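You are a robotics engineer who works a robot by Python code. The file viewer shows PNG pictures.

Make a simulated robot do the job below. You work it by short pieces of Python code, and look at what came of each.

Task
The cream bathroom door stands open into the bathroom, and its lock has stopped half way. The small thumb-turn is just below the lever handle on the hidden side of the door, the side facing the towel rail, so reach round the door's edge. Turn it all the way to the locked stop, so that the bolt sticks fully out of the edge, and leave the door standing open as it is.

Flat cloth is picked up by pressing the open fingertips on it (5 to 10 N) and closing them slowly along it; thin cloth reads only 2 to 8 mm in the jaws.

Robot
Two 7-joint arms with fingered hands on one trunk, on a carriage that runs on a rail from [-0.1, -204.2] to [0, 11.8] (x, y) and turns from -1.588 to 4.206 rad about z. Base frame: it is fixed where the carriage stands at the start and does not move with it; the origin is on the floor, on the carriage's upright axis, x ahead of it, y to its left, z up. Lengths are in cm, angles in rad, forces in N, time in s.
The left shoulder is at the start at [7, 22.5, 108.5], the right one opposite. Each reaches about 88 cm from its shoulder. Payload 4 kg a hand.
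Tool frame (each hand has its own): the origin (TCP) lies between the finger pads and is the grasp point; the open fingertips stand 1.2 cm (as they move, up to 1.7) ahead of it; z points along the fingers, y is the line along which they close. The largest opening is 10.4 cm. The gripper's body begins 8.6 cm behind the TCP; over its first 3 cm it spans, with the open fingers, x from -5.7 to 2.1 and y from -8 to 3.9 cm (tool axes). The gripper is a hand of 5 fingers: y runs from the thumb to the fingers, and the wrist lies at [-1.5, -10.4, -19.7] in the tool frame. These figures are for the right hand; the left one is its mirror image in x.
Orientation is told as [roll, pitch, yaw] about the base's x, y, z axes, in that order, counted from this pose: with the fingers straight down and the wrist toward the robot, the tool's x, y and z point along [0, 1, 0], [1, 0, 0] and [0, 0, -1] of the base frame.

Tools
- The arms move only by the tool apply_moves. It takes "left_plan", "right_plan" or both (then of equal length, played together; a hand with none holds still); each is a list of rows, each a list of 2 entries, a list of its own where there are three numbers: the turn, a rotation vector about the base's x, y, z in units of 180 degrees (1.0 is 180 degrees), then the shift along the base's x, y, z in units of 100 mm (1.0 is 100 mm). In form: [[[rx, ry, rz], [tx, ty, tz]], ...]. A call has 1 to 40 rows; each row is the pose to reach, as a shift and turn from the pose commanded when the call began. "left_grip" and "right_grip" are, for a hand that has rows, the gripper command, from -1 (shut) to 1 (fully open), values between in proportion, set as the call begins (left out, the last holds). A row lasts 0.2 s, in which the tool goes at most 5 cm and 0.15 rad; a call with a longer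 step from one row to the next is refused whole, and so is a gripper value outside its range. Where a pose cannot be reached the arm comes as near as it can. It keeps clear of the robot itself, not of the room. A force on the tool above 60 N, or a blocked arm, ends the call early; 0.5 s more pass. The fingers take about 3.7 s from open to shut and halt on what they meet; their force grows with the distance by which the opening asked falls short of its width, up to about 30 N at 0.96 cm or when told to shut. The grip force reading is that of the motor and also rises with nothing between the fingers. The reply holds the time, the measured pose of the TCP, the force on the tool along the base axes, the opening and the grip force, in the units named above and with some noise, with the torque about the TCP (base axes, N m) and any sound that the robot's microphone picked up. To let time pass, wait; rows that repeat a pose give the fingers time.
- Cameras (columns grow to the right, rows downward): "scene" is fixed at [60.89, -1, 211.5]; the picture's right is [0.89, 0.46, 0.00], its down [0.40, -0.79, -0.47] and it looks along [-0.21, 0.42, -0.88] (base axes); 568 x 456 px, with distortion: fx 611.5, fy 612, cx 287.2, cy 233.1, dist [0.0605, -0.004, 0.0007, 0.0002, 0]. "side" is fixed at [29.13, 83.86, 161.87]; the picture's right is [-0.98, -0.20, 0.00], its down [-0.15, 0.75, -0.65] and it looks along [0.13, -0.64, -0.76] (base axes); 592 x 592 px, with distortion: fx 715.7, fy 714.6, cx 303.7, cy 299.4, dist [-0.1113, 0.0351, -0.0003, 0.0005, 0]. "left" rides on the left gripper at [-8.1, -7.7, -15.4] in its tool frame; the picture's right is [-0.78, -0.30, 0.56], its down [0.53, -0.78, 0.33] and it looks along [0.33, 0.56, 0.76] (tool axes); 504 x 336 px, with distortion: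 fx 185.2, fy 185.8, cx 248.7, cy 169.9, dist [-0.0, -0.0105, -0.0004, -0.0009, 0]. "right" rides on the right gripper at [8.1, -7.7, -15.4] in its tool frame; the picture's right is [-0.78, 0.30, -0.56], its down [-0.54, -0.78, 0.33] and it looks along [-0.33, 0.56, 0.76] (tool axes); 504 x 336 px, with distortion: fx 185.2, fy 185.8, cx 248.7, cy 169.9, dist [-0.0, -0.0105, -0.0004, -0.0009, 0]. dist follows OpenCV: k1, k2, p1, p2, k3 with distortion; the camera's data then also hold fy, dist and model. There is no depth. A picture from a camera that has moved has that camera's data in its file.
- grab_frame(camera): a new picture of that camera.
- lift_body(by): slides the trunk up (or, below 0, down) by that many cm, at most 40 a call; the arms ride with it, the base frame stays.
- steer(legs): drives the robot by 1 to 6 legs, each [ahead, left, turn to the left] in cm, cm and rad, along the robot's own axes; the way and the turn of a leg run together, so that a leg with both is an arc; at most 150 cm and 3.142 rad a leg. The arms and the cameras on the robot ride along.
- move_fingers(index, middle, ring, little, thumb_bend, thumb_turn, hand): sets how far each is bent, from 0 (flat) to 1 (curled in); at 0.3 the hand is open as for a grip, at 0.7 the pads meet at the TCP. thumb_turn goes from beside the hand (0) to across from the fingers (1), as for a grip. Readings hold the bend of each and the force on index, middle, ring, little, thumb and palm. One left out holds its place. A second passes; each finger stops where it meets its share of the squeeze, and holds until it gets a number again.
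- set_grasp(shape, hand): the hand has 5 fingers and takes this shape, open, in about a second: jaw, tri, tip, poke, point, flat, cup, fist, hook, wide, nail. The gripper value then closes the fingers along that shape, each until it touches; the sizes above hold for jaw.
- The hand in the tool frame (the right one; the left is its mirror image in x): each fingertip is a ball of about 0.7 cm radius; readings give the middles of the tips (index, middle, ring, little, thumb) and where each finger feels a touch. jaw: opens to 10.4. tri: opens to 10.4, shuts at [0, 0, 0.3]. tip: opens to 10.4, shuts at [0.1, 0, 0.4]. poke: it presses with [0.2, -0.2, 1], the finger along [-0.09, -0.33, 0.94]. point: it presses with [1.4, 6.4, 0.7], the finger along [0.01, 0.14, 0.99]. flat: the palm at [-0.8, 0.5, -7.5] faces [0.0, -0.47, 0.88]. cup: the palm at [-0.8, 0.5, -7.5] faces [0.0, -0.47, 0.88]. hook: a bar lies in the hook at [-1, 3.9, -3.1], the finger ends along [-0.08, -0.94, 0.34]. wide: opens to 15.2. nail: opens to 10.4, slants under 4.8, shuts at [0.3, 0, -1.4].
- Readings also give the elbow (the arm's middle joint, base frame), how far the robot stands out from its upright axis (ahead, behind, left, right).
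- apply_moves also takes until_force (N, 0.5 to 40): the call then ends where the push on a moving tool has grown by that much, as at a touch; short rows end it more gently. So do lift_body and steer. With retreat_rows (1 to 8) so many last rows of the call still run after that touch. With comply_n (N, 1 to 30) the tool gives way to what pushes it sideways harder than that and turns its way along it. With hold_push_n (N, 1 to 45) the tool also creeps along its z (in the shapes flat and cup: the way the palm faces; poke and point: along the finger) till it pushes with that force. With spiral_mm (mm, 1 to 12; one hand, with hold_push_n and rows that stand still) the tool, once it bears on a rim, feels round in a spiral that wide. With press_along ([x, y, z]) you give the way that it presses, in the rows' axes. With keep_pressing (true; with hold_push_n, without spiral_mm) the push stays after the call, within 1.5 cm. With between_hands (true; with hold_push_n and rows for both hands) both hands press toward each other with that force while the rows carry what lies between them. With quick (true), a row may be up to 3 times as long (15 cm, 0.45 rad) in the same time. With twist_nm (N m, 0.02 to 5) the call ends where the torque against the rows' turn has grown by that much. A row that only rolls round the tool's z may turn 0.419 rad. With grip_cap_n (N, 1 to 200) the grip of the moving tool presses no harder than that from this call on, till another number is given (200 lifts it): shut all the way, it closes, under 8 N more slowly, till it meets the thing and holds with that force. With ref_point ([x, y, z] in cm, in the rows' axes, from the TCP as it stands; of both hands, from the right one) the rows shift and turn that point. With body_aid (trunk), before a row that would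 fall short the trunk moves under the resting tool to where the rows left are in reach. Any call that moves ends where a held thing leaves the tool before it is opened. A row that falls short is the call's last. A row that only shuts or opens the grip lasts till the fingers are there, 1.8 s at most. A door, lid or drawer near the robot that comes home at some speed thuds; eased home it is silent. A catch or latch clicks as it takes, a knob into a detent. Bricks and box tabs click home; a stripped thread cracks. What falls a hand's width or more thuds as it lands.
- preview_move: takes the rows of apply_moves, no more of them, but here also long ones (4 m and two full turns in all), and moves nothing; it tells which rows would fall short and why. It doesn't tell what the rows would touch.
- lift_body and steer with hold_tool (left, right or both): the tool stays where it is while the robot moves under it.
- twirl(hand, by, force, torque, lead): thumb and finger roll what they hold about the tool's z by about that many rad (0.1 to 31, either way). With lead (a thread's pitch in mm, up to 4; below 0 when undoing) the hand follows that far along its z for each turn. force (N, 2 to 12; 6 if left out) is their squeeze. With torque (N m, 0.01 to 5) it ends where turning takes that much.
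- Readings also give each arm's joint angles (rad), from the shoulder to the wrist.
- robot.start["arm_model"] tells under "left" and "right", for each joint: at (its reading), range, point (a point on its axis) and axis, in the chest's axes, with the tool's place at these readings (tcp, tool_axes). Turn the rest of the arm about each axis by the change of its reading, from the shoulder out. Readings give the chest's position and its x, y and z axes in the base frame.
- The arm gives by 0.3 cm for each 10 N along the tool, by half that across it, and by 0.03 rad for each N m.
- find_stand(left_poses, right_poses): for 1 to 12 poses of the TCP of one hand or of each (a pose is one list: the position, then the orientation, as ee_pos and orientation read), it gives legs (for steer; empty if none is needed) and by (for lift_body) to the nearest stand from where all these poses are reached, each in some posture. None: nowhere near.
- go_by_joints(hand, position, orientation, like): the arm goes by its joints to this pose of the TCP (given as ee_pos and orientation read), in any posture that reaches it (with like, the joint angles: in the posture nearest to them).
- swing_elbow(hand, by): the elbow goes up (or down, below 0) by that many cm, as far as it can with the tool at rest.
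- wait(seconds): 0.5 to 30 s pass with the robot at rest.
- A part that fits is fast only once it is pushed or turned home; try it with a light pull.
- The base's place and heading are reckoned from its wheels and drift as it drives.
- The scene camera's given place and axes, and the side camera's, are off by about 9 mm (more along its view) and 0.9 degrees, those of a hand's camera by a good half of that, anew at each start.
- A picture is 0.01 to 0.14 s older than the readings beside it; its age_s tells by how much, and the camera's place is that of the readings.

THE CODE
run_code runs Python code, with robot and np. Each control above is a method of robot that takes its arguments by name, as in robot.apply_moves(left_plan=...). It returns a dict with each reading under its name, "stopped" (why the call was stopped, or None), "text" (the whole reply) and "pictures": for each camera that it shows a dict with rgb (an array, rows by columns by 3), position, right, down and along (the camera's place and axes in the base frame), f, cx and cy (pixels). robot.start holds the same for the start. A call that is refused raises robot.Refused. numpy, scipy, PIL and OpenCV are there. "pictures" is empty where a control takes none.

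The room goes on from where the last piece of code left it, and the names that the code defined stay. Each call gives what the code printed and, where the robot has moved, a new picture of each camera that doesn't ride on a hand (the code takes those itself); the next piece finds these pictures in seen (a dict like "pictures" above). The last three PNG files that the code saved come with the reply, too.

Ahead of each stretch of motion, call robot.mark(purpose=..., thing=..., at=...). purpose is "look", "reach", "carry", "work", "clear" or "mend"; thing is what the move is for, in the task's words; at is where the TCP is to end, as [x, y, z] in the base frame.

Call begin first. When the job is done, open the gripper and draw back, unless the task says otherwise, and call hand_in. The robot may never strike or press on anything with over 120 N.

Request:
begin()

```text
The code runs in /workdir/runs/start0.
time: 0.0
left_ee_pos: [35.35, 51.52, 116.48]
left_orientation: [0.0, 0.0, -0.001]
left_ft_force: [0.2, -0.2, -0.5]
left_ft_torque: [0.01, -0.03, 0.0]
left_opening: 10.36
left_finger_force: 0.1
left_shape: jaw
left_bend: [0.3, 0.3, 0.3, 0.3, 0.3, 0.97]
left_finger forces: [0.1, 0.0, 0.0, 0.1, 0.0, 0.0]
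left_fingertips: [[-0.51, 5.77, 0.24], [1.12, 5.92, 0.38], [2.81, 6.01, -0.01], [4.33, 5.69, -1.99], [-0.01, -5.91, 0.23]]
left_joint angles: [0.204, 1.536, 0.815, 1.77, 1.614, -1.941, 0.185]
left_elbow: [8.49, 56.29, 108.98]
right_ee_pos: [48.12, -64.78, 116.5]
right_orientation: [0.0, 0.0, 0.002]
right_ft_force: [0.6, 0.5, 0.6]
right_ft_torque: [-0.01, 0.01, 0.03]
right_opening: 10.33
right_finger_force: 0.1
right_shape: jaw
right_bend: [0.3, 0.3, 0.3, 0.3, 0.3, 0.97]
right_finger forces: [0.0, 0.0, 0.0, 0.1, 0.0, 0.0]
right_fingertips: [[0.58, 5.84, 0.3], [-1.03, 5.87, 0.41], [-2.77, 5.92, 0.01], [-4.34, 5.75, -1.92], [0.0, -5.88, 0.18]]
right_joint angles: [-0.213, 1.99, 0.487, 0.974, 2.033, -1.396, -0.372]
right_elbow: [11.72, -53.06, 122.64]
trunk travel left (down, up): [-58.0, 36.0]
robot x, y, heading: [-0.15, -0.05, -0.003]
stands out: [55.7, 22.8, 62.2, 226.2]
chest position: [-0.01, 0.05, 108.6]
chest axes: [[1.0, 0.0, 0.0], [0.0, 1.0, 0.0], [0.0, 0.0, 1.0]]
at 0 s; pictures: scene, side
```

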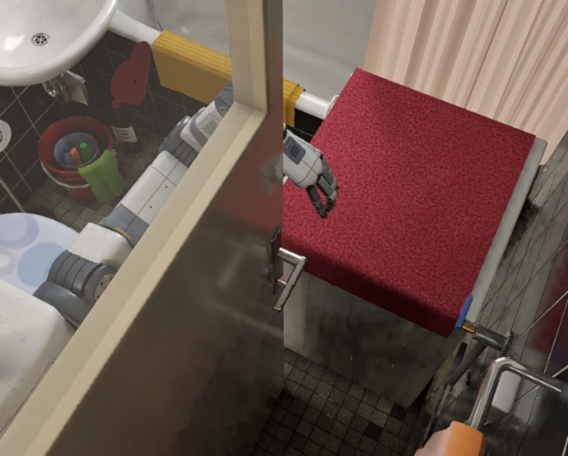

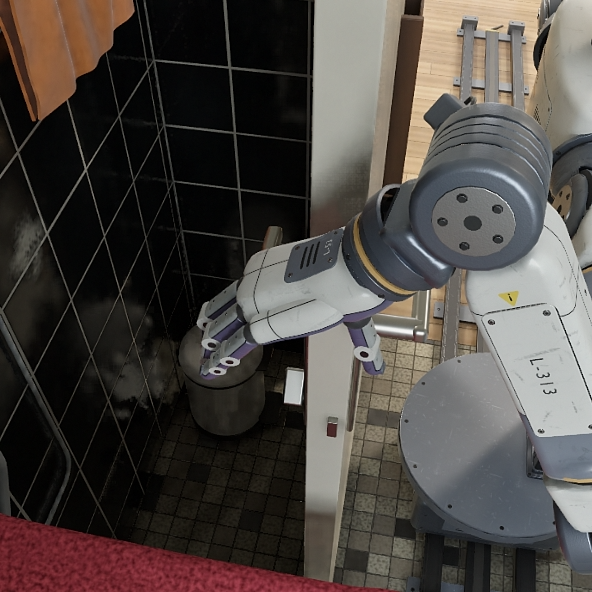

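```python
from PIL import Image
import cv2, json
print(robot.start.keys())
print(robot.start["arm_model"])
P={}
for c in ["scene","side","left","right"]:
    r=robot.grab_frame(camera=c)
    P[c]=r["pictures"][c]
    print(c,{k:v for k,v in P[c].items() if k!="rgb"})
def save(p,name,s=2,box=None):
    im=Image.fromarray(np.asarray(p["rgb"]).astype(np.uint8))
    if box: im=im.crop(box)
    im=im.resize((int(im.width*s),int(im.height*s)),Image.LANCZOS)
    im.save(name)
save(P["scene"],"scene.png",2)
save(P["left"],"left.png",2.5)
save(P["right"],"right.png",2)
```

```text
dict_keys(['stopped', 'text', 'time', 'left_ee_pos', 'left_orientation', 'left_ft_force', 'left_ft_torque', 'left_opening', 'left_finger_force', 'left_shape', 'left_bend', 'left_finger forces', 'left_fingertips', 'left_joint angles', 'left_elbow', 'right_ee_pos', 'right_orientation', 'right_ft_force', 'right_ft_torque', 'right_opening', 'right_finger_force', 'right_shape', 'right_bend', 'right_finger forces', 'right_fingertips', 'right_joint angles', 'right_elbow', 'trunk travel left (down, up)', 'robot x, y, heading', 'stands out', 'chest position', 'chest axes', 'pictures', 'arm_model'])
{'left': {'at': [0.20351, 1.53502, 0.81437, 1.76941, 1.61373, -1.9415, 0.18518], 'range': [[-1.15192, 2.96706], [-0.40143, 2.56563], [-2.56563, 2.56563], [0.03491, 2.51327], [-2.86234, 2.86234], [-2.00713, 2.00713], [-3.00197, 3.00197]], 'point': [[7.0, 15.5, 0.0], [7.0, 22.5, 0.0], [7.07, 32.69, -0.36], [8.29, 56.53, 0.51], [13.77, 56.74, 9.39], [24.95, 53.0, 27.68], [28.26, 53.0, 23.29]], 'axis': [[0.0, -1.0, 0.0], [0.9794, 0.0, 0.2021], [-0.0072, -0.9994, 0.0349], [0.8509, -0.0245, -0.5248], [-0.5136, 0.1717, -0.8407], [-0.1471, -0.9829, -0.1109], [-0.6019, 0.0, 0.7986]], 'slides': [False, False, False, False, False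, False, False], 'tcp': [35.4, 51.5, 7.96], 'tool_axes': [[0.0, 1.0, 0.0], [1.0, 0.0, 0.0001], [0.0001, 0.0, -1.0]]}, 'right': {'at': [-0.21345, 1.98968, 0.4873, 0.97302, 2.03296, -1.39714, -0.37106], 'range': [[-1.15192, 2.96706], [-0.40143, 2.56563], [-2.56563, 2.56563], [0.03491, 2.51327], [-2.86234, 2.86234], [-2.00713, 2.00713], [-3.00197, 3.00197]], 'point': [[7.0, -15.5, 0.0], [7.0, -22.5, 0.0], [7.88, -31.82, 4.05], [11.83, -53.18, 13.97], [19.48, -58.56, 18.62], [37.69, -66.32, 27.64], [41.0, -66.32, 23.24]], 'axis': [[0.0, -1.0, 0.0], [-0.9773, 0.0, 0.2118], [0.0861, -0.9136, 0.3974], [-0.2866, 0.3593, 0.8881], [0.8372, -0.3567, 0.4145], [-0.2891, -0.9321, -0.2182], [0.6019, 0.0003, -0.7985]], 'slides': [False, False, False, False, False, False, False], 'tcp': [48.14, -64.82, 7.91], 'tool_axes': [[-0.0005, 1.0, 0.0], [1.0, 0.0005, 0.0001], [0.0001, 0.0, -1.0]]}}
scene {'position': array([ 60.89,  -1.  , 211.5 ]), 'right': array([0.8903, 0.4554, 0.    ]), 'down': array([ 0.4025, -0.7869, -0.4677]), 'along': array([-0.213 ,  0.4164, -0.8839]), 'f': 611.5, 'cx': 287.2, 'cy': 233.1, 'fy': 612.0, 'dist': array([ 0.0605, -0.004 ,  0.0007,  0.0002,  0.    ]), 'model': 'radial', 'age_s': 0.086}
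side {'position': array([ 29.13,  83.86, 161.87]), 'right': array([-0.9806, -0.196 ,  0.    ]), 'down': array([-0.1492,  0.7467, -0.6482]), 'along': array([ 0.127 , -0.6356, -0.7615]), 'f': 715.7, 'cx': 303.7, 'cy': 299.4, 'fy': 714.6, 'dist': array([-0.1113,  0.0351, -0.0003,  0.0005,  0.    ]), 'model': 'radial', 'age_s': 0.099}
left {'position': array([ 27.78,  43.39, 131.76]), 'right': array([-0.2974, -0.7757, -0.5566]), 'down': array([-0.7756,  0.5363, -0.333 ]), 'along': array([ 0.5568,  0.3327, -0.7611]), 'f': 185.2, 'cx': 248.7, 'cy': 169.9, 'fy': 185.8, 'dist': array([-0.    , -0.0105, -0.0004, -0.0009,  0.    ]), 'model': 'radial', 'age_s': 0.03}
right {'position': array([ 40.32, -56.66, 131.91]), 'right': array([ 0.2959, -0.7764,  0.5565]), 'down': array([-0.7771, -0.5344, -0.3324]), 'along': array([ 0.5554, -0.3341, -0.7616]), 'f': 185.2, 'cx': 248.7, 'cy': 169.9, 'fy': 185.8, 'dist': array([-0.    , -0.0105, -0.0004, -0.0009,  0.    ]), 'model': 'radial', 'age_s': 0.038}
at 0 s; pictures: scene.png, left.png, right.png
```

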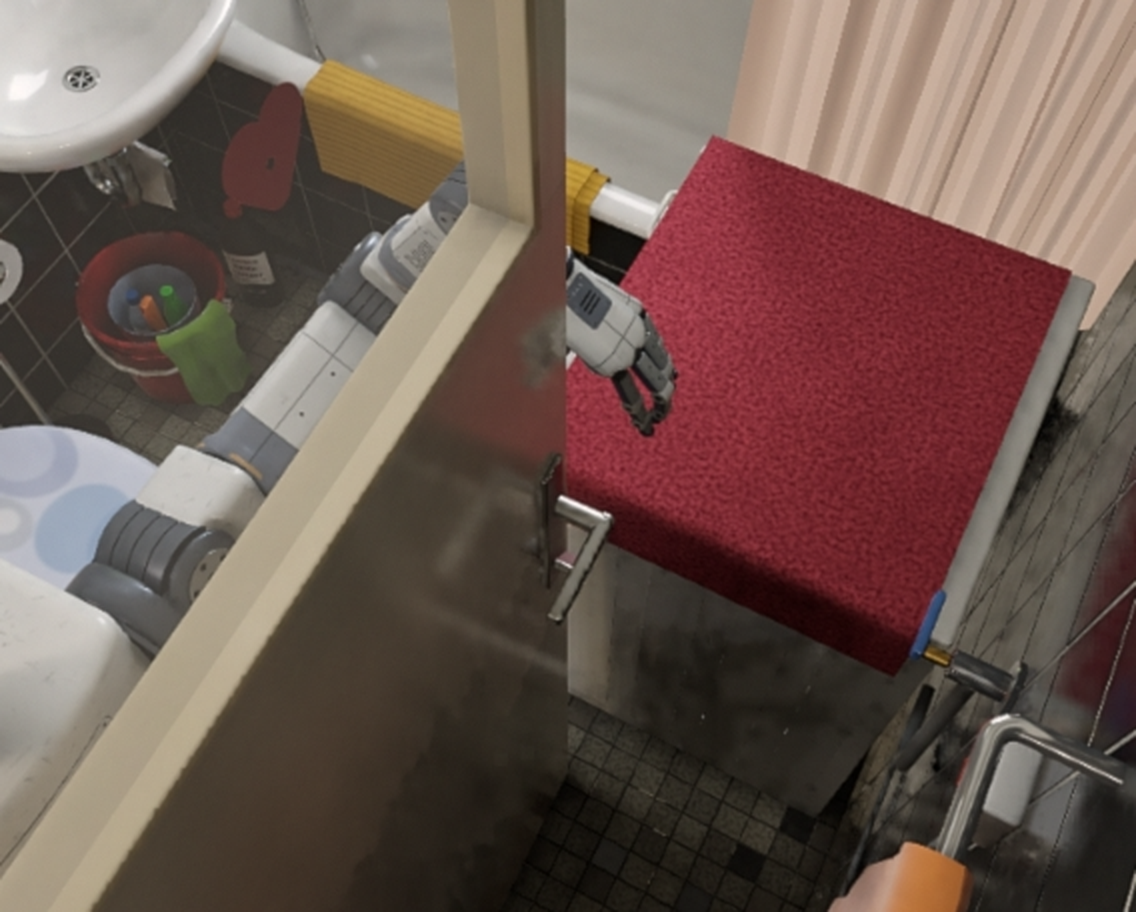

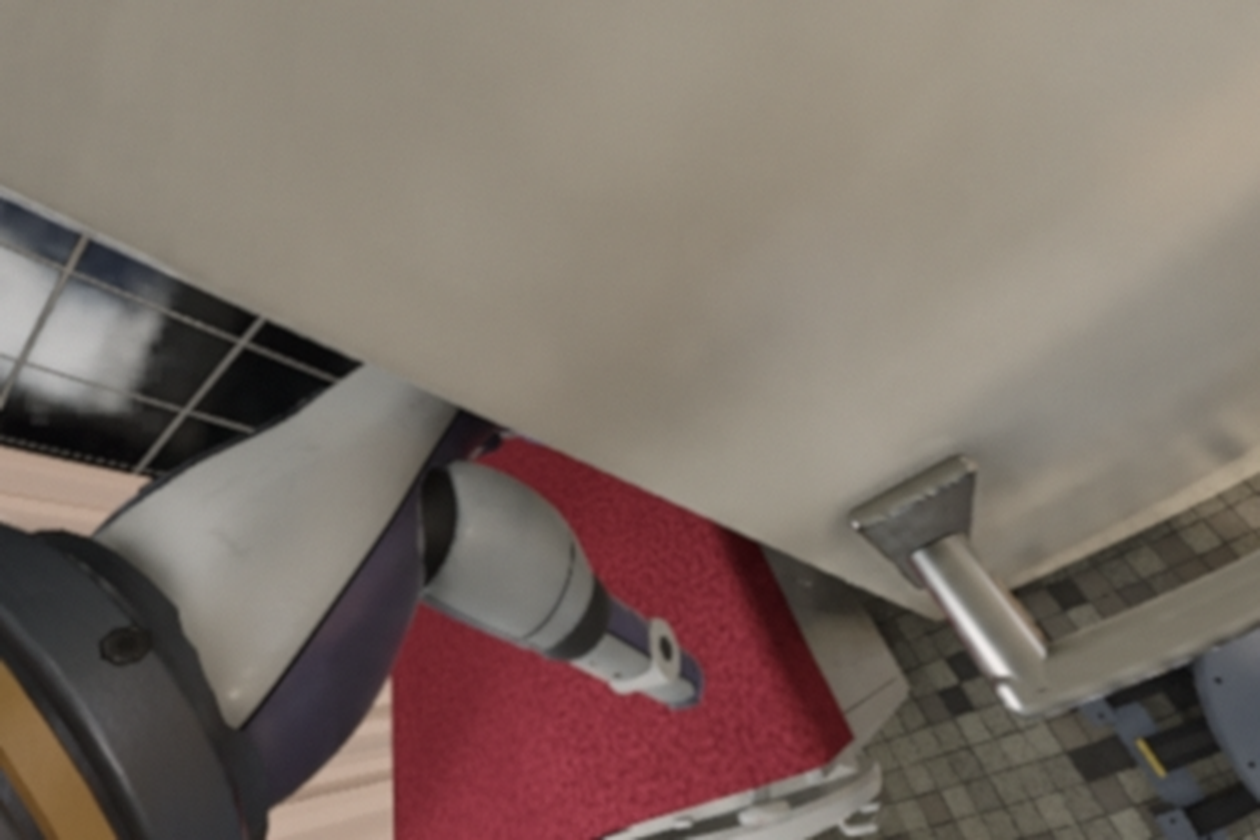

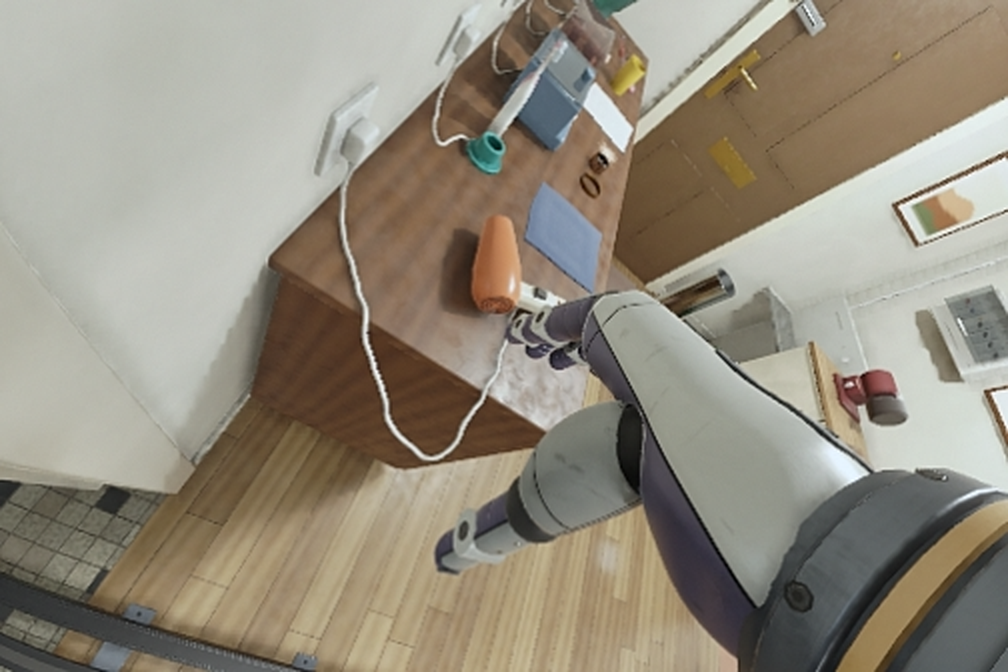

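```python
save(P["scene"],"scene_z.png",8,(240,200,340,330))
save(P["side"],"side_z.png",5,(240,290,440,470))
save(P["side"],"side.png",2)
```

```text
at 0 s; pictures: scene_z.png, side_z.png, side.png
```

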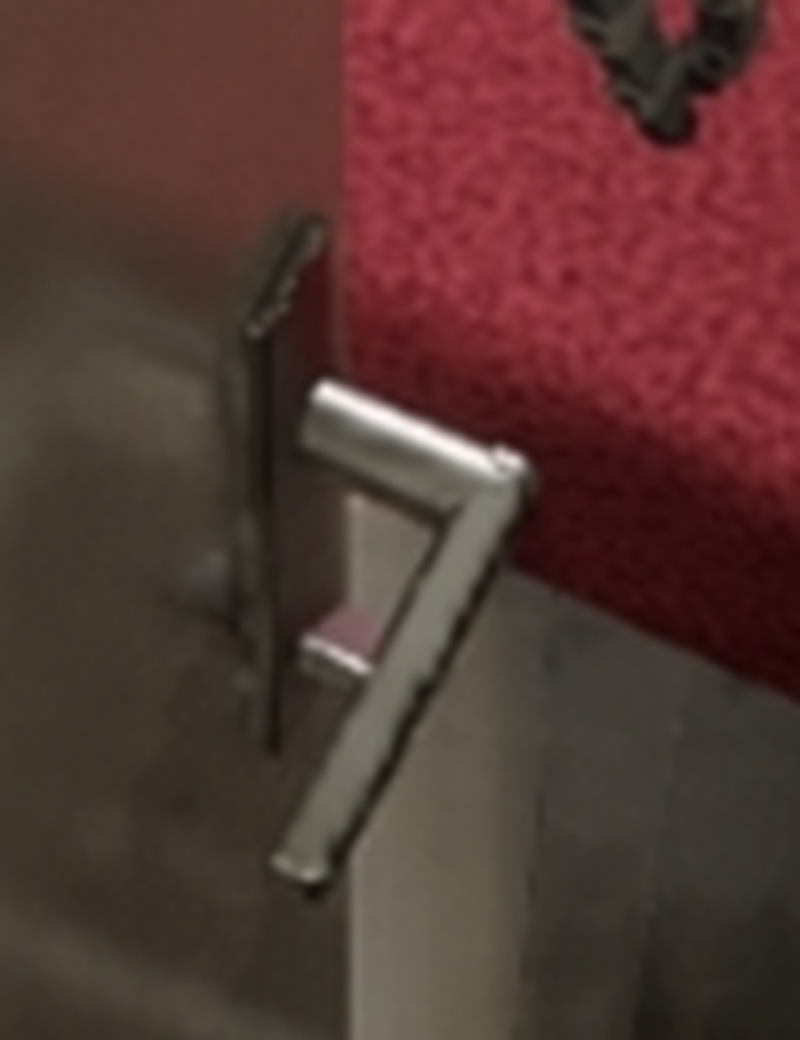

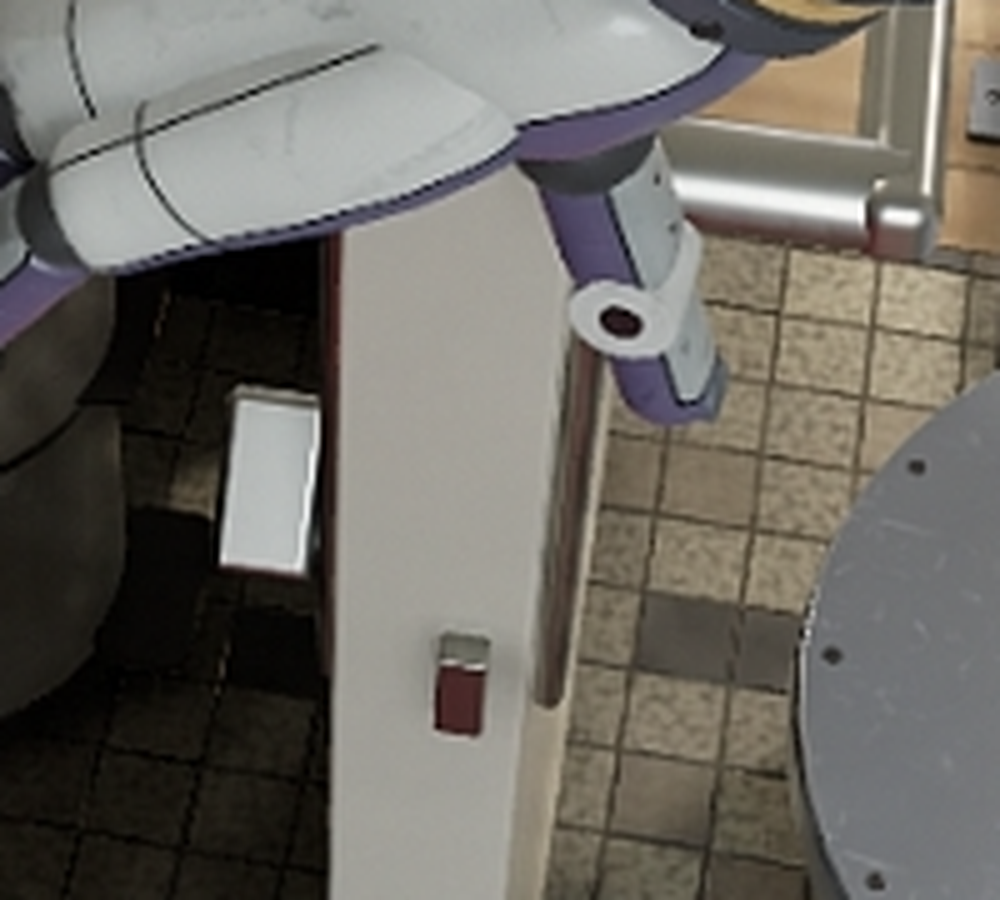

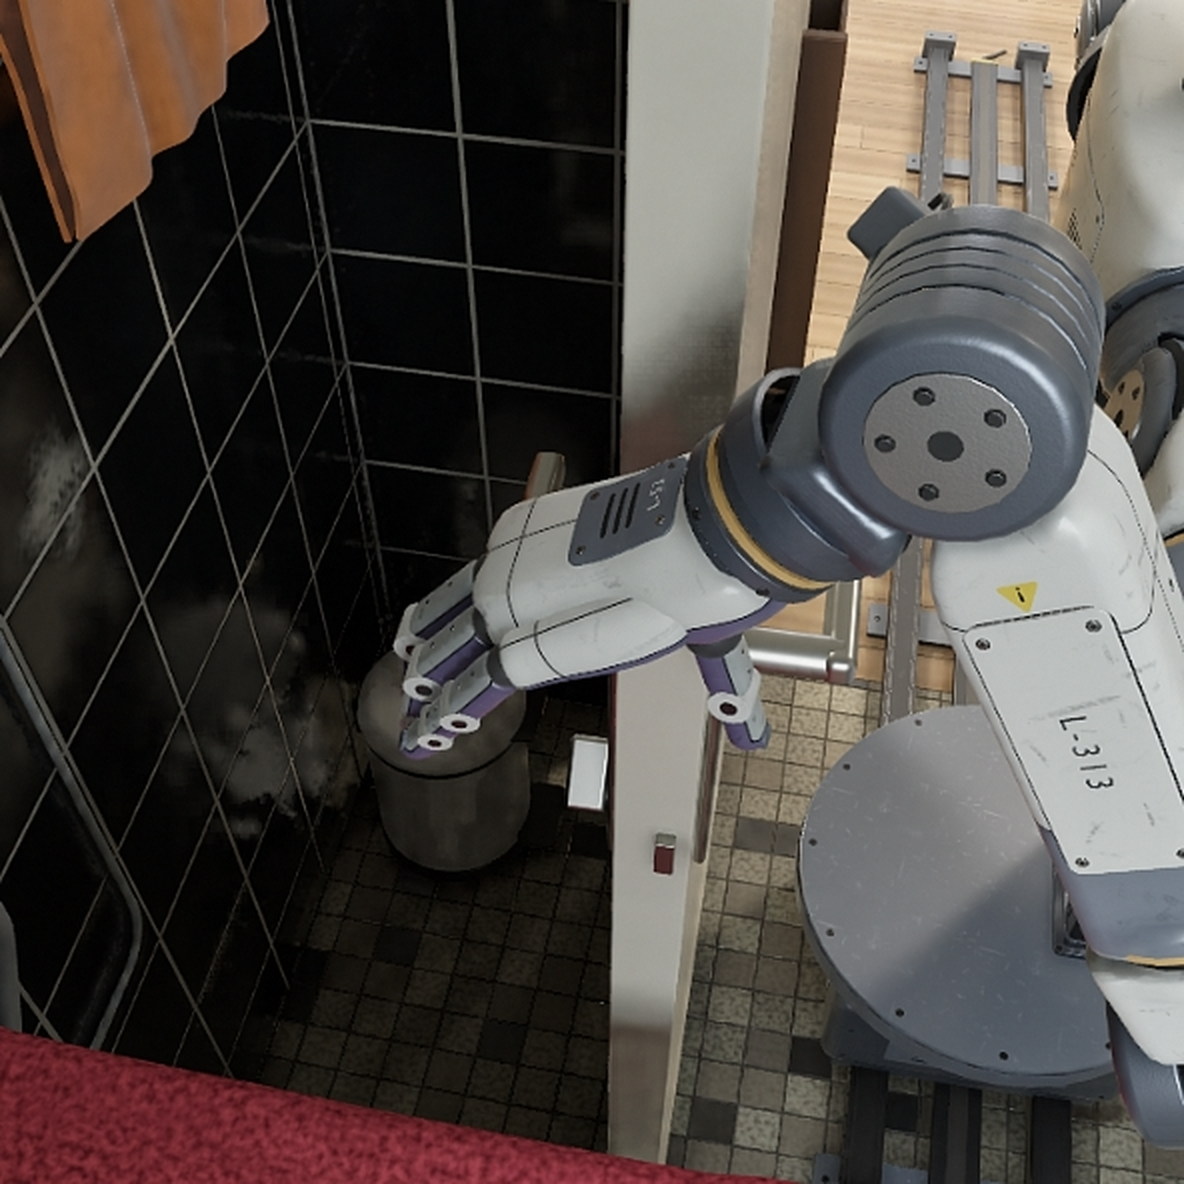

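```python
np.set_printoptions(precision=2,suppress=True,linewidth=150)
def K(p): return np.array([[p["f"],0,p["cx"]],[0,p["fy"],p["cy"]],[0,0,1.]])
def Rc(p):
    R=np.array([p["right"],p["down"],p["along"]],float)
    u,s,vt=np.linalg.svd(R); return u@vt
def ray(p,uv):
    n=cv2.undistortPoints(np.array([[uv]],float),K(p),np.array(p["dist"],float))[0,0]
    d=Rc(p).T@np.array([n[0],n[1],1.]); return np.array(p["position"],float),d/np.linalg.norm(d)
def proj(p,X):
    X=np.atleast_2d(np.array(X,float)); Xc=(X-np.array(p["position"]))@Rc(p).T
    uv,_=cv2.projectPoints(Xc,np.zeros(3),np.zeros(3),K(p),np.array(p["dist"],float)); return uv[:,0]
def tri(*obs):
    A=np.zeros((3,3));b=np.zeros(3)
    rs=[ray(p,uv) for p,uv in obs]
    for o,d in rs:
        M=np.eye(3)-np.outer(d,d);A+=M;b+=M@o
    X=np.linalg.solve(A,b)
    return X,[round(float(np.linalg.norm(np.cross(X-o,d))),2) for o,d in rs]
def onplane(p,uv,ax,val):
    o,d=ray(p,uv); return o+d*(val-o[ax])/d[ax]
sc,sd,lf=P["scene"],P["side"],P["left"]
print("turn top corner",tri((sc,(277.9,280.2)),(sd,(303.4,369.4))))
print("handle end",tri((sc,(277.3,307.6)),(sd,(274,227.5))))
print("front handle corner",tri((lf,(1015/2.5,700/2.5)),(sd,(421,332))))
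from scipy.spatial.transform import Rotation as Rot
R0=np.array([[0,1,0],[1,0,0],[0,0,-1.]]).T
def toolR(ori): return Rot.from_euler("xyz",ori).as_matrix()@R0
s=robot.start
T=np.array(s["left_ee_pos"])+np.array(s["left_fingertips"])@toolR(s["left_orientation"]).T
print(T)
for n,p in P.items():
    if n!="right": print(n,proj(p,T))
# floor points
for n,uv in [("side wall floor",(222/2,1070/2)),("side wall floor2",(330/2,870/2)),("bin bottom",(450/2,870/2)),]:
    print(n,onplane(sd,uv,2,0))
for n,uv in [("washer foot",(822/2,815/2)),("washer foot2",(570/2,697/2)),("wall",(838/2,870/2)),("door bottom",(565/2,790/2)),("door bottom2",(497/2,905/2))]:
    print(n,onplane(sc,uv,2,0))
for z in (82,85,88):
  print(z,[onplane(sc,(u/2,v/2),2,z) for u,v in [(715,137),(1070,270),(920,640),(570,480)]])
  print(z,[onplane(sd,(u/2,v/2),2,z) for u,v in [(0,1027),(690,1183)]])
```

```text
turn top corner (array([37.38, 41.45, 99.78]), [0.25, 0.25])
handle end (array([ 42.16,  32.52, 111.13]), [0.32, 0.32])
front handle corner (array([ 25.96,  43.23, 111.26]), [0.55, 0.55])
[[ 41.12  51.   116.24]
 [ 41.27  52.63 116.1 ]
 [ 41.36  54.32 116.49]
 [ 41.04  55.84 118.47]
 [ 29.44  51.52 116.25]]
scene [[321.   209.04]
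 [325.61 202.82]
 [330.18 194.78]
 [332.87 181.89]
 [265.04 181.87]]
side [[237.2  340.02]
 [230.22 356.94]
 [222.98 371.26]
 [219.32 373.32]
 [381.57 368.61]]
left [[238.2  160.56]
 [228.4  167.49]
 [216.05 173.27]
 [195.54 176.91]
 [270.65 268.87]]
side wall floor [86.36 29.26  0.  ]
side wall floor2 [82.17  0.8   0.  ]
bin bottom [66.98 -2.35  0.  ]
washer foot [77.47 58.41  0.  ]
washer foot2 [30.32 57.05  0.  ]
wall [83.03 51.34  0.  ]
door bottom [36.98 42.2   0.  ]
door bottom2 [35.55 20.77  0.  ]
82 [array([ 23.52, 114.93,  82.  ]), array([ 73.68, 114.76,  82.  ]), array([73.68, 58.07, 82.  ]), array([30.06, 58.11, 82.  ])]
82 [array([71.48, 57.34, 82.  ]), array([29.69, 57.84, 82.  ])]
85 [array([ 24.39, 112.25,  85.  ]), array([ 73.38, 112.08,  85.  ]), array([73.38, 56.7 , 85.  ]), array([30.78, 56.75, 85.  ])]
85 [array([69.89, 58.34, 85.  ]), array([29.67, 58.82, 85.  ])]
88 [array([ 25.25, 109.56,  88.  ]), array([ 73.08, 109.4 ,  88.  ]), array([73.08, 55.34, 88.  ]), array([31.49, 55.38, 88.  ])]
88 [array([68.3 , 59.34, 88.  ]), array([29.65, 59.8 , 88.  ])]
at 0 s; pictures: none, as the robot has not moved
```

```python
from PIL import ImageDraw
def overlay(p,name,s,box,pts=(),lines=(),gamma=1.0):
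    a=(255*(np.asarray(p["rgb"])/255.)**gamma).astype(np.uint8)
    im=Image.fromarray(a).crop(box); im=im.resize((int(im.width*s),int(im.height*s)),Image.BICUBIC)
    d=ImageDraw.Draw(im)
    f=lambda uv:((uv[0]+.5-box[0])*s,(uv[1]+.5-box[1])*s)
    for X in pts:
        x,y=f(proj(p,X)[0]); d.ellipse([x-3,y-3,x+3,y+3],outline=(0,255,0))
    for a_,b_ in lines:
        uv=proj(p,np.linspace(a_,b_,12)); d.line([f(q) for q in uv],fill=(0,255,255))
    im.save(name)
overlay(sc,"a.png",10,(275,120,355,230),T,gamma=0.6)
overlay(sd,"b.png",5,(185,270,400,400),T,gamma=0.6)
overlay(lf,"c.png",5,(150,130,440,310),T,gamma=0.7)
```

```text
at 0 s; pictures: a.png, b.png, c.png
```

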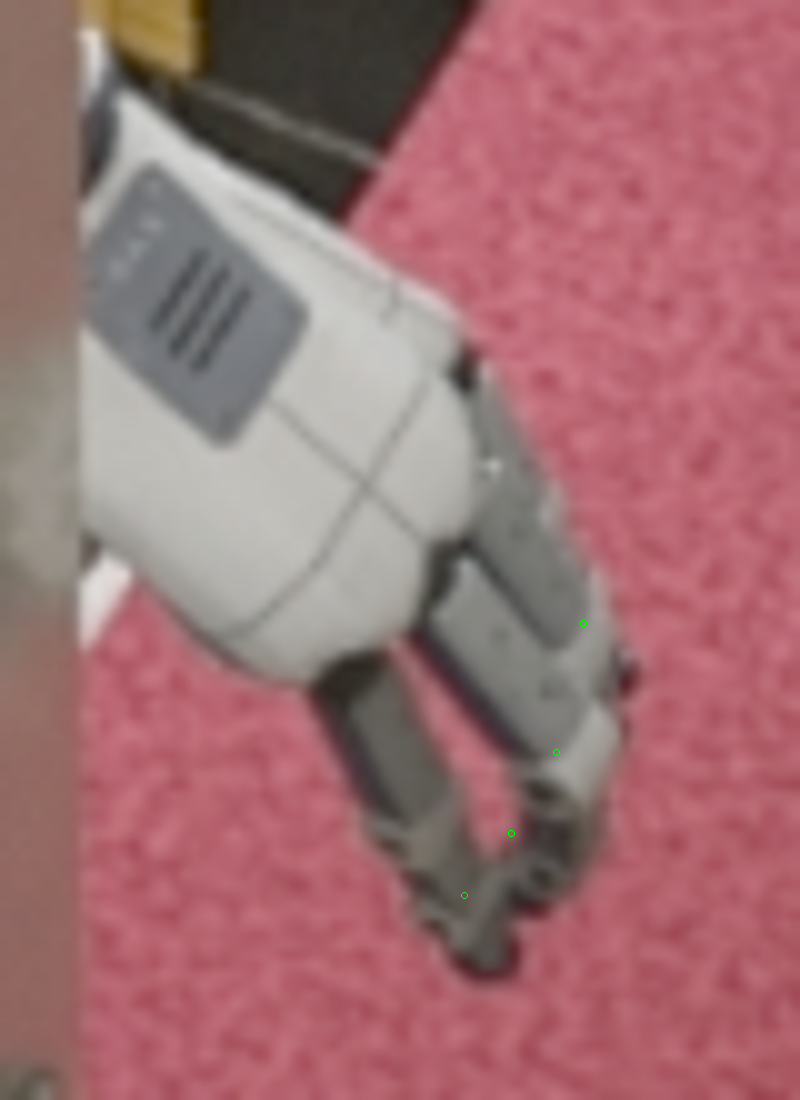

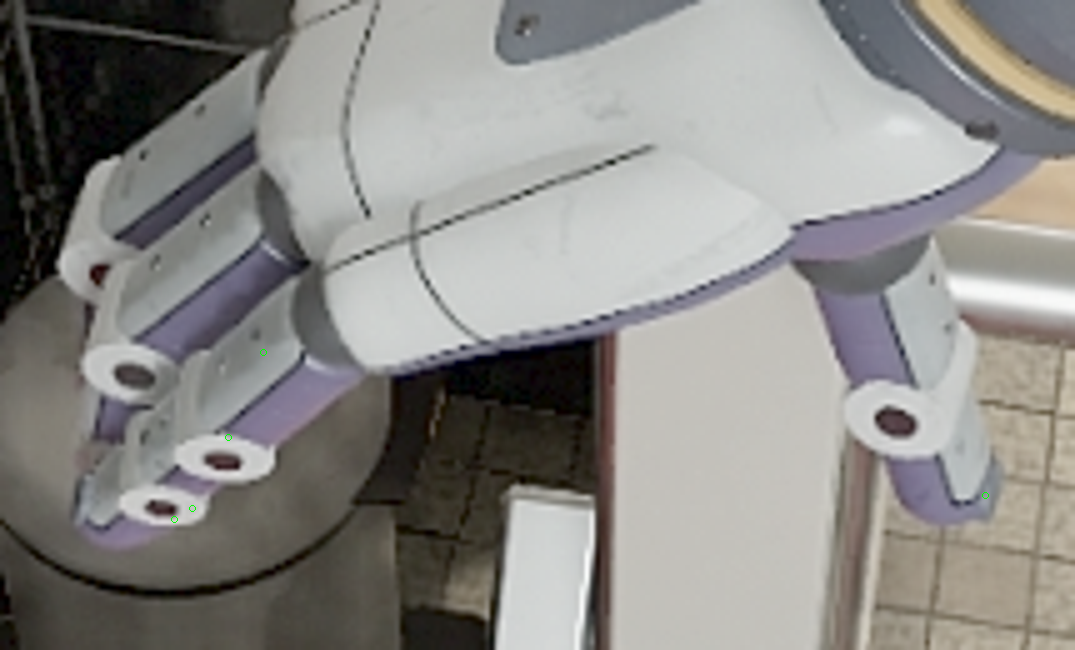

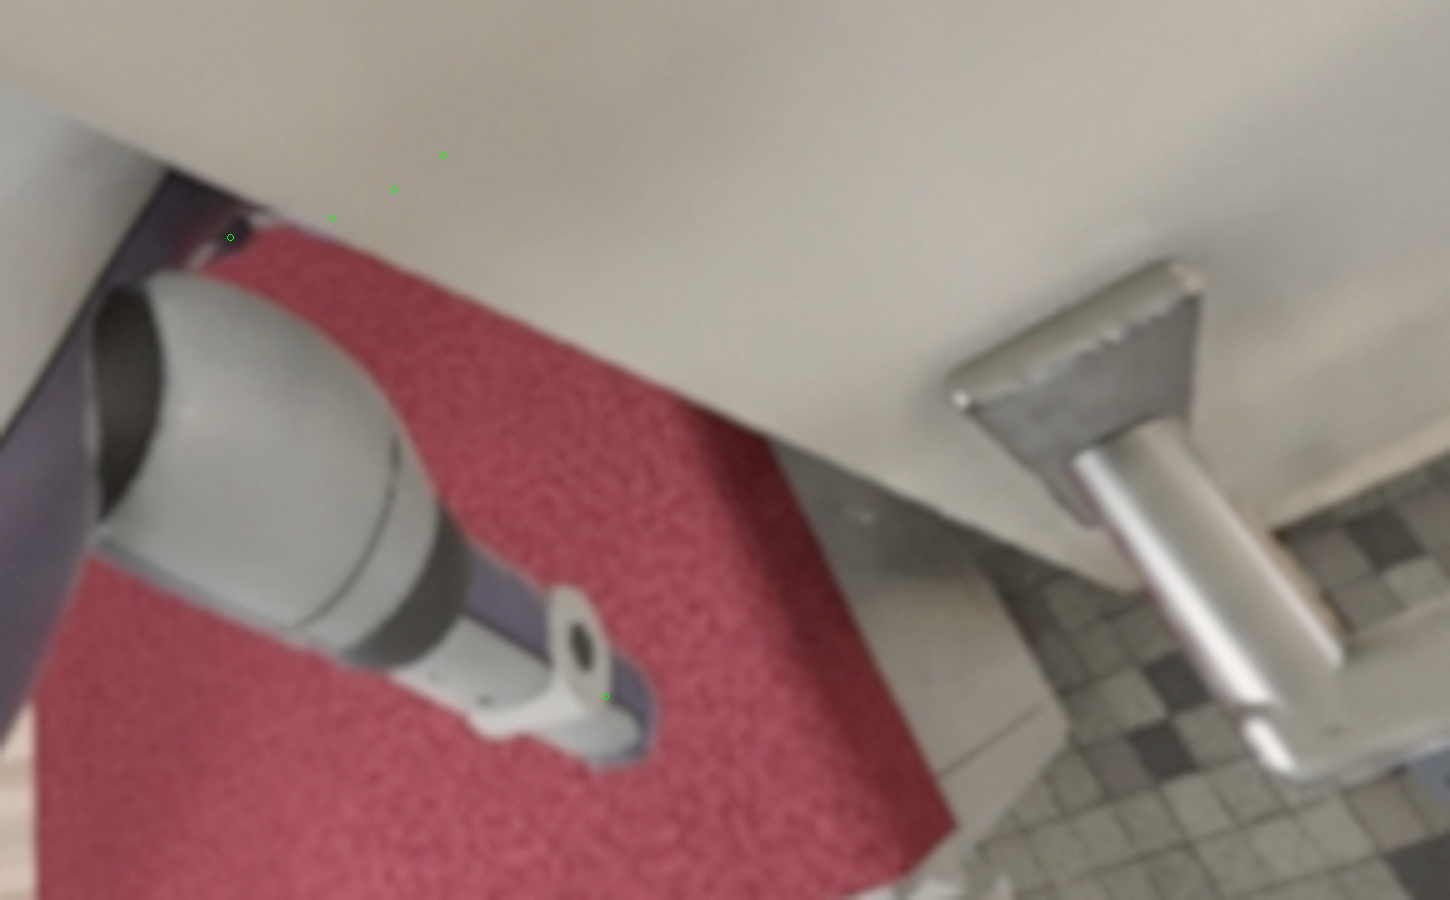

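```python
rt=P["right"]
for n,uv in [("wall-floor a",(195,465)),("wall-floor b",(250,397)),("frame corner",(178,494)),("frame 2",(105,487)),("frame3",(0,480)),("tile edge",(165,497)),("tile edge2",(90,600)),("rail",(0,575)),("rail2",(400,670)),("cab foot",(400,468))]:
    print(n,onplane(rt,(uv[0]/2,uv[1]/2),2,0))
for z in (75,80,85):
    print(z,[onplane(rt,(u/2,v/2),2,z) for u,v in [(270,262),(545,430)]])
print("sink",[onplane(sc,(u/2,v/2),2,85) for u,v in [(235,20),(200,90),(130,145),(30,170)]])
print("toilet",[onplane(sc,(u/2,v/2),2,42) for u,v in [(150,460),(30,428)]])
for x in (72,75,78):
    print("rail",x,[onplane(sc,(u/2,v/2),0,x) for u,v in [(1003,725),(950,850),(905,848)]], "towel",[onplane(sd,(u/2,v/2),0,x) for u,v in [(75,240),(268,20)]])
print("rail wall",onplane(sc,(1122/2,778/2),0,82))
print("tap",onplane(sc,(1018/2,685/2),0,82))
# average several frames for less grain
def avg(c,n=6):
    ps=[robot.grab_frame(camera=c)["pictures"][c] for _ in range(n)]
    p=dict(ps[-1]); p["rgb"]=np.mean([np.asarray(q["rgb"],float) for q in ps],0)
    for k in ("position","right","down","along"): p[k]=np.mean([q[k] for q in ps],0)
    return p
sd0=avg("side");sc0=avg("scene");lf0=avg("left")
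overlay(sd0,"a.png",12,(275,355,365,445))
overlay(sc0,"b.png",12,(255,220,325,320),gamma=0.6)
overlay(rt,"c.png",4,(0,130,250,336))
```

```text
wall-floor a [ 45.21 -44.62   0.  ]
wall-floor b [ 66.79 -45.26   0.  ]
frame corner [ 37.76 -45.57   0.  ]
frame 2 [ 33.56 -31.43   0.  ]
frame3 [ 27.08 -13.75   0.  ]
tile edge [ 36.15 -43.53   0.  ]
tile edge2 [ 12.55 -43.71   0.  ]
rail [ 11.12 -25.89   0.  ]
rail2 [  16.33 -123.12    0.  ]
cab foot [ 67.34 -97.23   0.  ]
75 [array([ 69.86, -42.65,  75.  ]), array([ 70.21, -98.29,  75.  ])]
80 [array([ 67.26, -43.88,  80.  ]), array([ 67.58, -94.63,  80.  ])]
85 [array([ 64.67, -45.11,  85.  ]), array([ 64.96, -90.98,  85.  ])]
sink [array([-45.64, 100.71,  85.  ]), array([-42.35,  87.34,  85.  ]), array([-44.87,  74.83,  85.  ]), array([-53.75,  65.25,  85.  ])]
toilet [array([-39.46,  49.66,  42.  ]), array([-59.47,  45.86,  42.  ])]
rail 72 [array([ 72.  ,  24.29, 150.91]), array([ 72.  ,  17.99, 148.66]), array([ 72.  ,  20.98, 135.01])] towel [array([ 72.  ,  23.93, 114.48]), array([ 72.  ,  -6.22, 112.44])]
rail 75 [array([ 75.  ,  31.12, 134.55]), array([ 75.  ,  23.11, 131.7 ]), array([ 75.  ,  26.91, 114.35])] towel [array([ 75.  ,  19.73, 111.17]), array([ 75.  , -12.53, 108.98])]
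rail 78 [array([ 78.  ,  37.95, 118.19]), array([ 78.  ,  28.24, 114.73]), array([78.  , 32.84, 93.69])] towel [array([ 78.  ,  15.54, 107.85]), array([ 78.  , -18.83, 105.52])]
rail wall [ 82.    30.63 136.09]
tap [82.  51.3 96.8]
at 0 s; pictures: a.png, b.png, c.png
```

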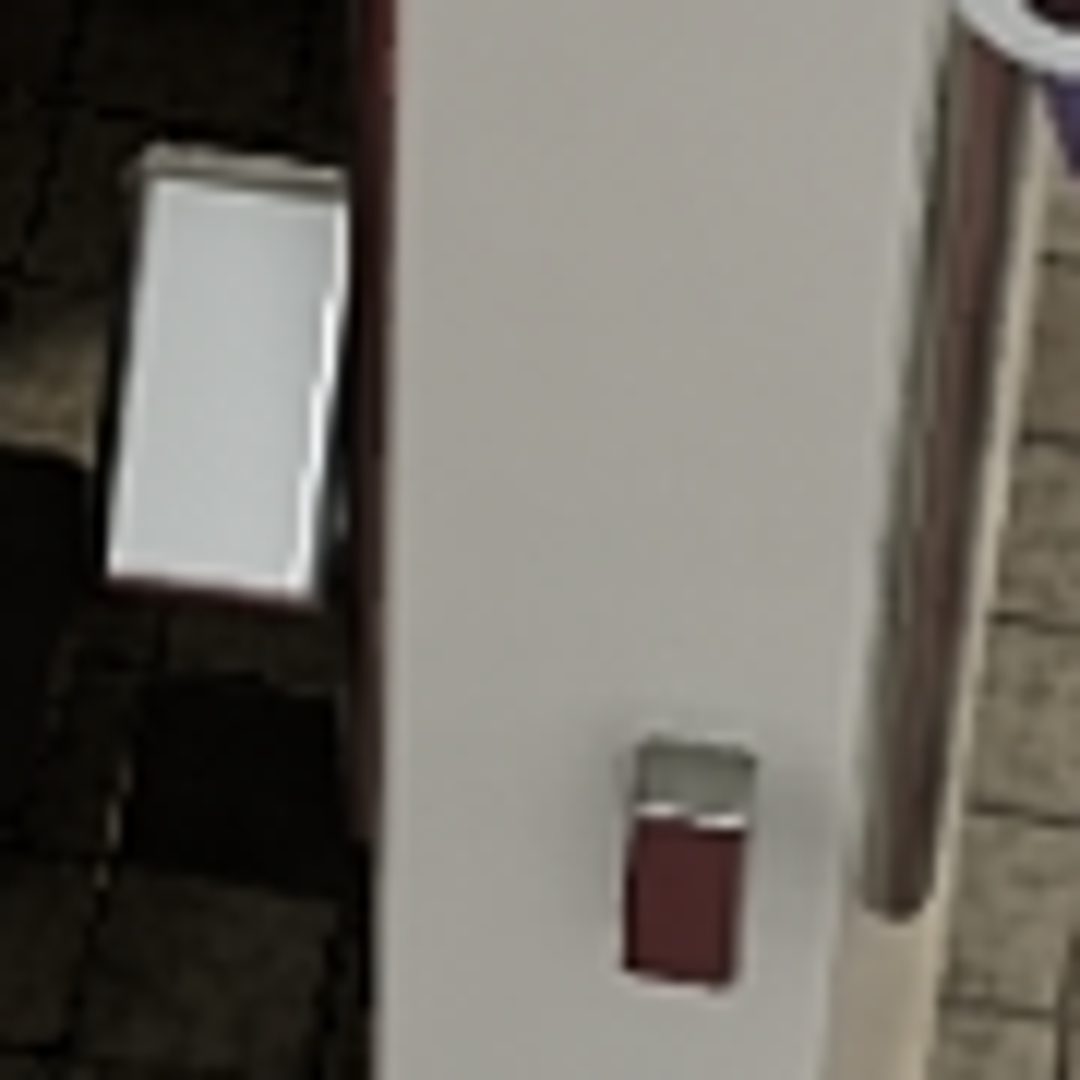

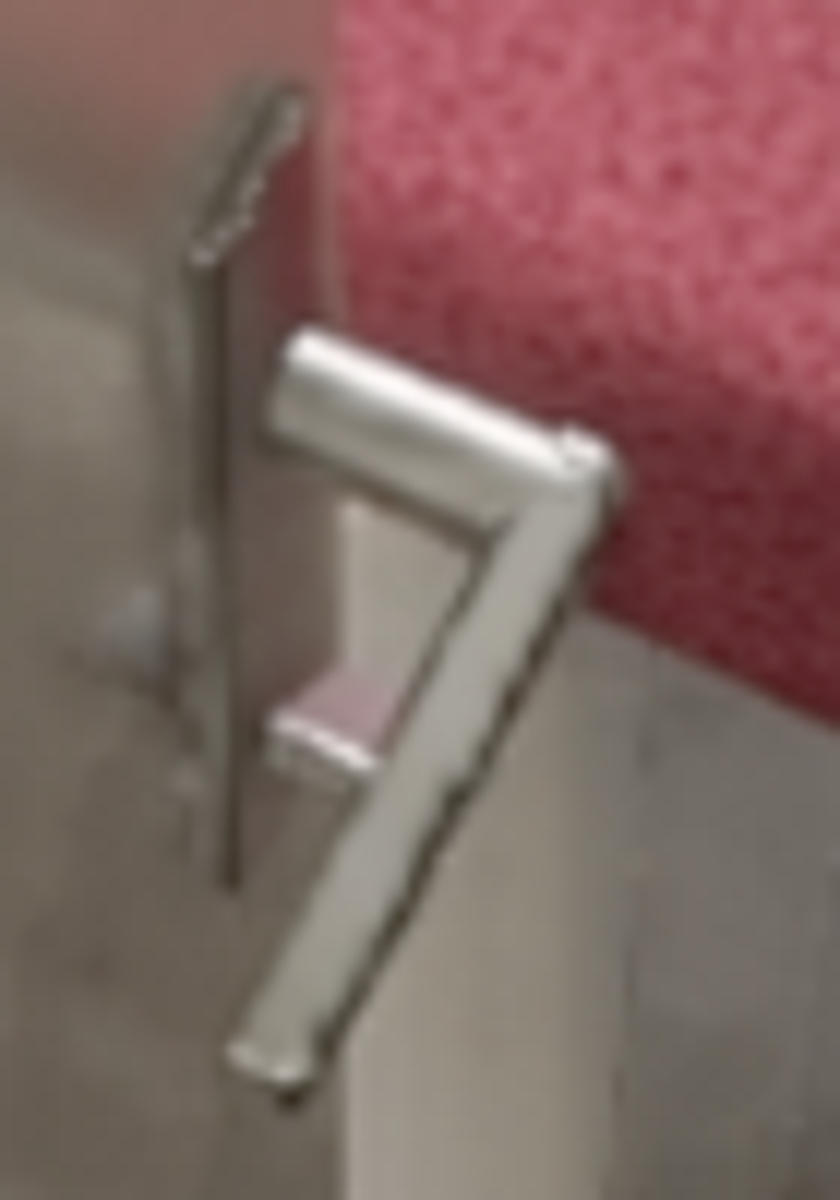

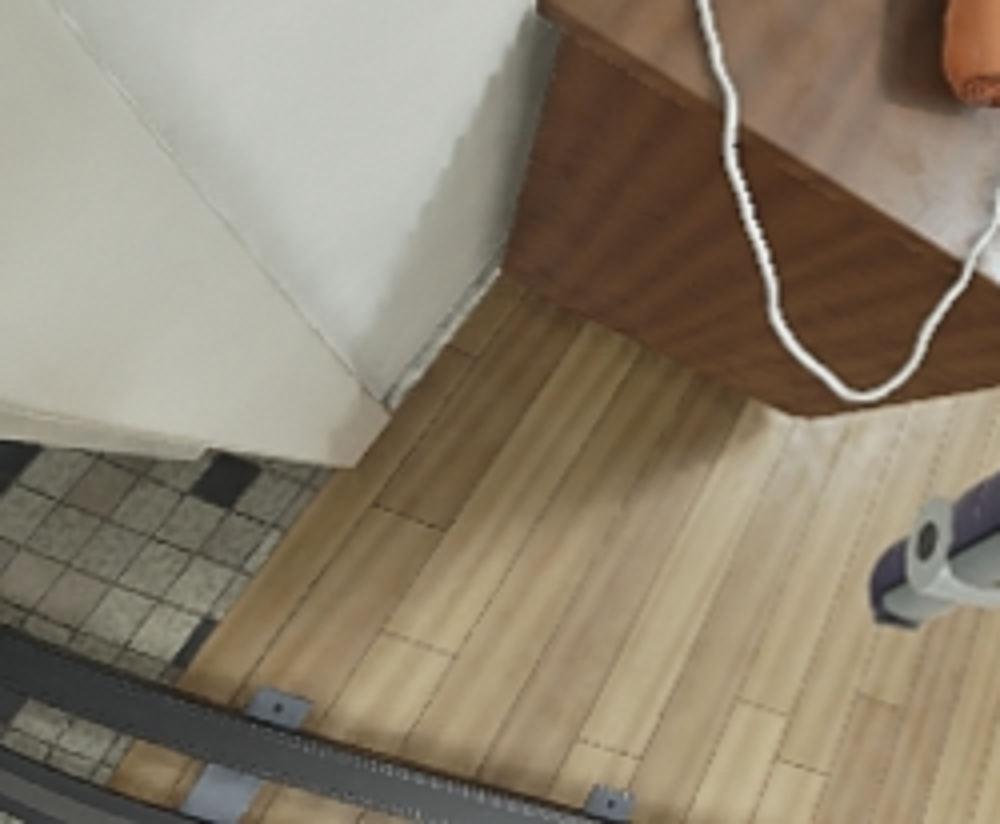

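```python
from scipy.optimize import least_squares
def corr(p,c):
    q=dict(p); R=Rc(p)
    R2=Rot.from_rotvec(c[3:]).as_matrix()@R
    q["position"]=np.array(p["position"])+R.T@c[:3]
    q["right"],q["down"],q["along"]=R2; return q
names=["xe","ye","ang","t","back","pw","pt","pz1","pz0","wz","wa","wl","wx0","wx1"]
g0=np.array([36,48,0,4,5.5,2.1,.7,115,95,99,0.8,1.7,1,2.7])
def D(g,a,b,z): # a: out of hidden face, b: along the door toward edge
    c,s_=np.cos(g[2]),np.sin(g[2]); return np.array([g[0]+c*a-s_*b,g[1]+s_*a+c*b,z])
def wing(g,a,l,n,wa=None):
    wa=g[10] if wa is None else wa  # angle of the edge-side end below horizontal
    return D(g,a,-g[4]+l*np.cos(wa)+n*np.sin(wa),g[9]-l*np.sin(wa)+n*np.cos(wa))
def linres(p,uv,A,B):
    o,d=ray(p,uv); n=np.cross(A-o,B-o); n/=np.linalg.norm(n); return [n@d*p["f"]]
def res0(x,verbose=False):
    g=x[:14]; S=corr(sd0,x[14:20]);C=corr(sc0,x[20:26]);L=corr(lf0,x[26:32])
    r=[]
    def pt(p,X,uv,sg=1): r.extend((proj(p,X)[0]-uv)/sg)
    pt(S,wing(g,g[13],-g[11],.3),(287.0,369.7),.6);pt(S,wing(g,g[12],-g[11],.3),(303.5,371.4),.6)
    pt(S,wing(g,g[13],g[11],.3),(283.4,402.3),.6);pt(S,wing(g,g[12],g[11],.3),(300.5,404.1),.6)
    pt(C,wing(g,g[12],-g[11],.3),(277.2,279.1),.6);pt(C,wing(g,g[12],g[11],.3),(283.25,274.7),.6)
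    pt(C,D(g,g[6],-g[4]+g[5],g[7]),(279.9,227.8));pt(C,D(g,g[6],-g[4]-g[5],g[7]),(272,241.3));pt(C,D(g,g[6],-g[4]-g[5],g[8]),(274.3,293.5))
    pt(L,D(g,-g[3]-g[6],-g[4]+g[5],g[7]),(341.1,209.9));pt(L,D(g,-g[3]-g[6],-g[4]-g[5],g[7]),(390.1,186.5))
    pt(L,D(g,-g[3],-g[4]+g[5],g[7]),(339,203.9),1.5);pt(L,D(g,-g[3],-g[4]-g[5],g[7]),(383.9,181.1),1.5)
    pt(S,D(g,-g[3]-g[6],-g[4]+g[5],g[8]),(351.5,431.3),1.5)
    for uv in [(307.6,354.5),(306.2,444.5),(313.5,0),(304,579.5)]: r.extend(linres(S,uv,D(g,0,0,0),D(g,0,0,200)))
    for uv in [(351.8,358.7),(343.5,444.5)]: r.extend(linres(S,uv,D(g,-g[3],0,0),D(g,-g[3],0,200)))
    for uv in [(282.7,220),(283.4,318),(282.3,0)]: r.extend(linres(C,uv,D(g,0,0,0),D(g,0,0,200)))
    for uv in [(182.5,162.5),(289.5,210.5),(373.5,247.5),(0,73.5)]: r.extend(linres(L,uv,D(g,-g[3],0,0),D(g,-g[3],0,200)))
    pt(S,T[4],(374.5,364.5),2);pt(S,T[3],(207,370.5),3);pt(C,T[0],(322.7,213.5),1.5);pt(C,T[1],(327.7,207),2);pt(L,T[4],(273,273.5),2)
    # door bottom
    r.extend(np.array(linres(C,(248,452),D(g,0,0,1),D(g,0,-70,1)))/3)
    for uv in [(406,236),(503,187)]: r.extend(np.array(linres(L,uv,D(g,-g[3],0,1),D(g,-g[3],-70,1)))/1.5)
    r.append((D(g,0,-79,0)[0]-37.5)/1.5)
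    for i,k in ((14,1),(20,1),(26,.55)):
        r.extend(x[i:i+3]/(np.array([.45,.45,.8])*k)); r.extend(x[i+3:i+6]/(0.009*k))
    return np.array(r)
sol=least_squares(res0,np.r_[g0,np.zeros(18)])
cov=np.linalg.inv(sol.jac.T@sol.jac)
for n,v,e in zip(names,sol.x,np.sqrt(np.diag(cov))): print(n,round(v,3),round(e,3))
print(sol.x[14:].reshape(3,6)*[1,1,1,57,57,57]); print(sol.fun)
g=sol.x[:14]; X0=sol.x.copy()
print("wing centre",wing(g,(g[12]+g[13])/2,0,0))
S=corr(sd0,X0[14:20]);C=corr(sc0,X0[20:26]);L=corr(lf0,X0[26:32])
print("handle end",tri((C,(277,307.6)),(S,(273.5,227))))
print("front handle corner",tri((L,(1015/2.5,700/2.5)),(S,(421,332))))
print("bolt root",onplane(S,(332.6,416.5),1,g[1]))
zb=onplane(S,(332.6,416.5),1,g[1])[2]
b=onplane(S,(332.1,422.7),2,zb);print(b,onplane(S,(331.2,436.3),1,b[1]))
```

```text
xe 35.452 0.101
ye 46.723 0.151
ang 0.026 0.009
t 3.94 0.09
back 3.807 0.12
pw 1.621 0.054
pt 0.481 0.065
pz1 117.104 0.326
pz0 93.693 0.441
wz 98.492 0.316
wa 0.839 0.055
wl 1.768 0.047
wx0 1.073 0.075
wx1 2.847 0.085
[[ 0.17  0.31  0.59 -0.08 -0.51 -0.15]
 [-0.17 -0.27 -0.23 -0.18 -0.    0.44]
 [-0.1   0.13  0.55 -0.28  0.07  0.27]]
[ 0.15 -0.64  0.73  0.44  0.02 -0.58 -0.63  0.43  0.68  0.4  -0.61  0.52  0.22 -1.03 -0.13  0.14 -0.36 -0.39  1.19  1.04 -0.8  -0.39 -0.52  0.66
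 -0.01 -0.65 -0.93  0.13 -0.1  -0.06  0.2  -0.1  -0.11  0.05 -0.46 -0.2   0.13 -1.43 -0.73  0.29  1.49 -0.27  0.79  0.92  0.23 -0.46 -0.48 -0.52
 -0.2  -0.26 -0.69  0.64  0.9   0.07 -0.02  0.38  0.7   0.74 -0.16 -0.99 -0.29 -0.38 -0.61 -0.29 -0.35 -0.    0.85 -0.39  0.55  1.25 -1.    0.25
  0.96]
wing centre [37.51 42.97 98.49]
handle end (array([ 41.52,  32.89, 111.25]), [0.04, 0.04])
front handle corner (array([ 25.83,  43.46, 111.23]), [0.02, 0.02])
bolt root [32.85 46.72 99.98]
[32.78 47.43 99.98] [32.78 47.43 97.29]
at 0 s; pictures: none, as the robot has not moved
```

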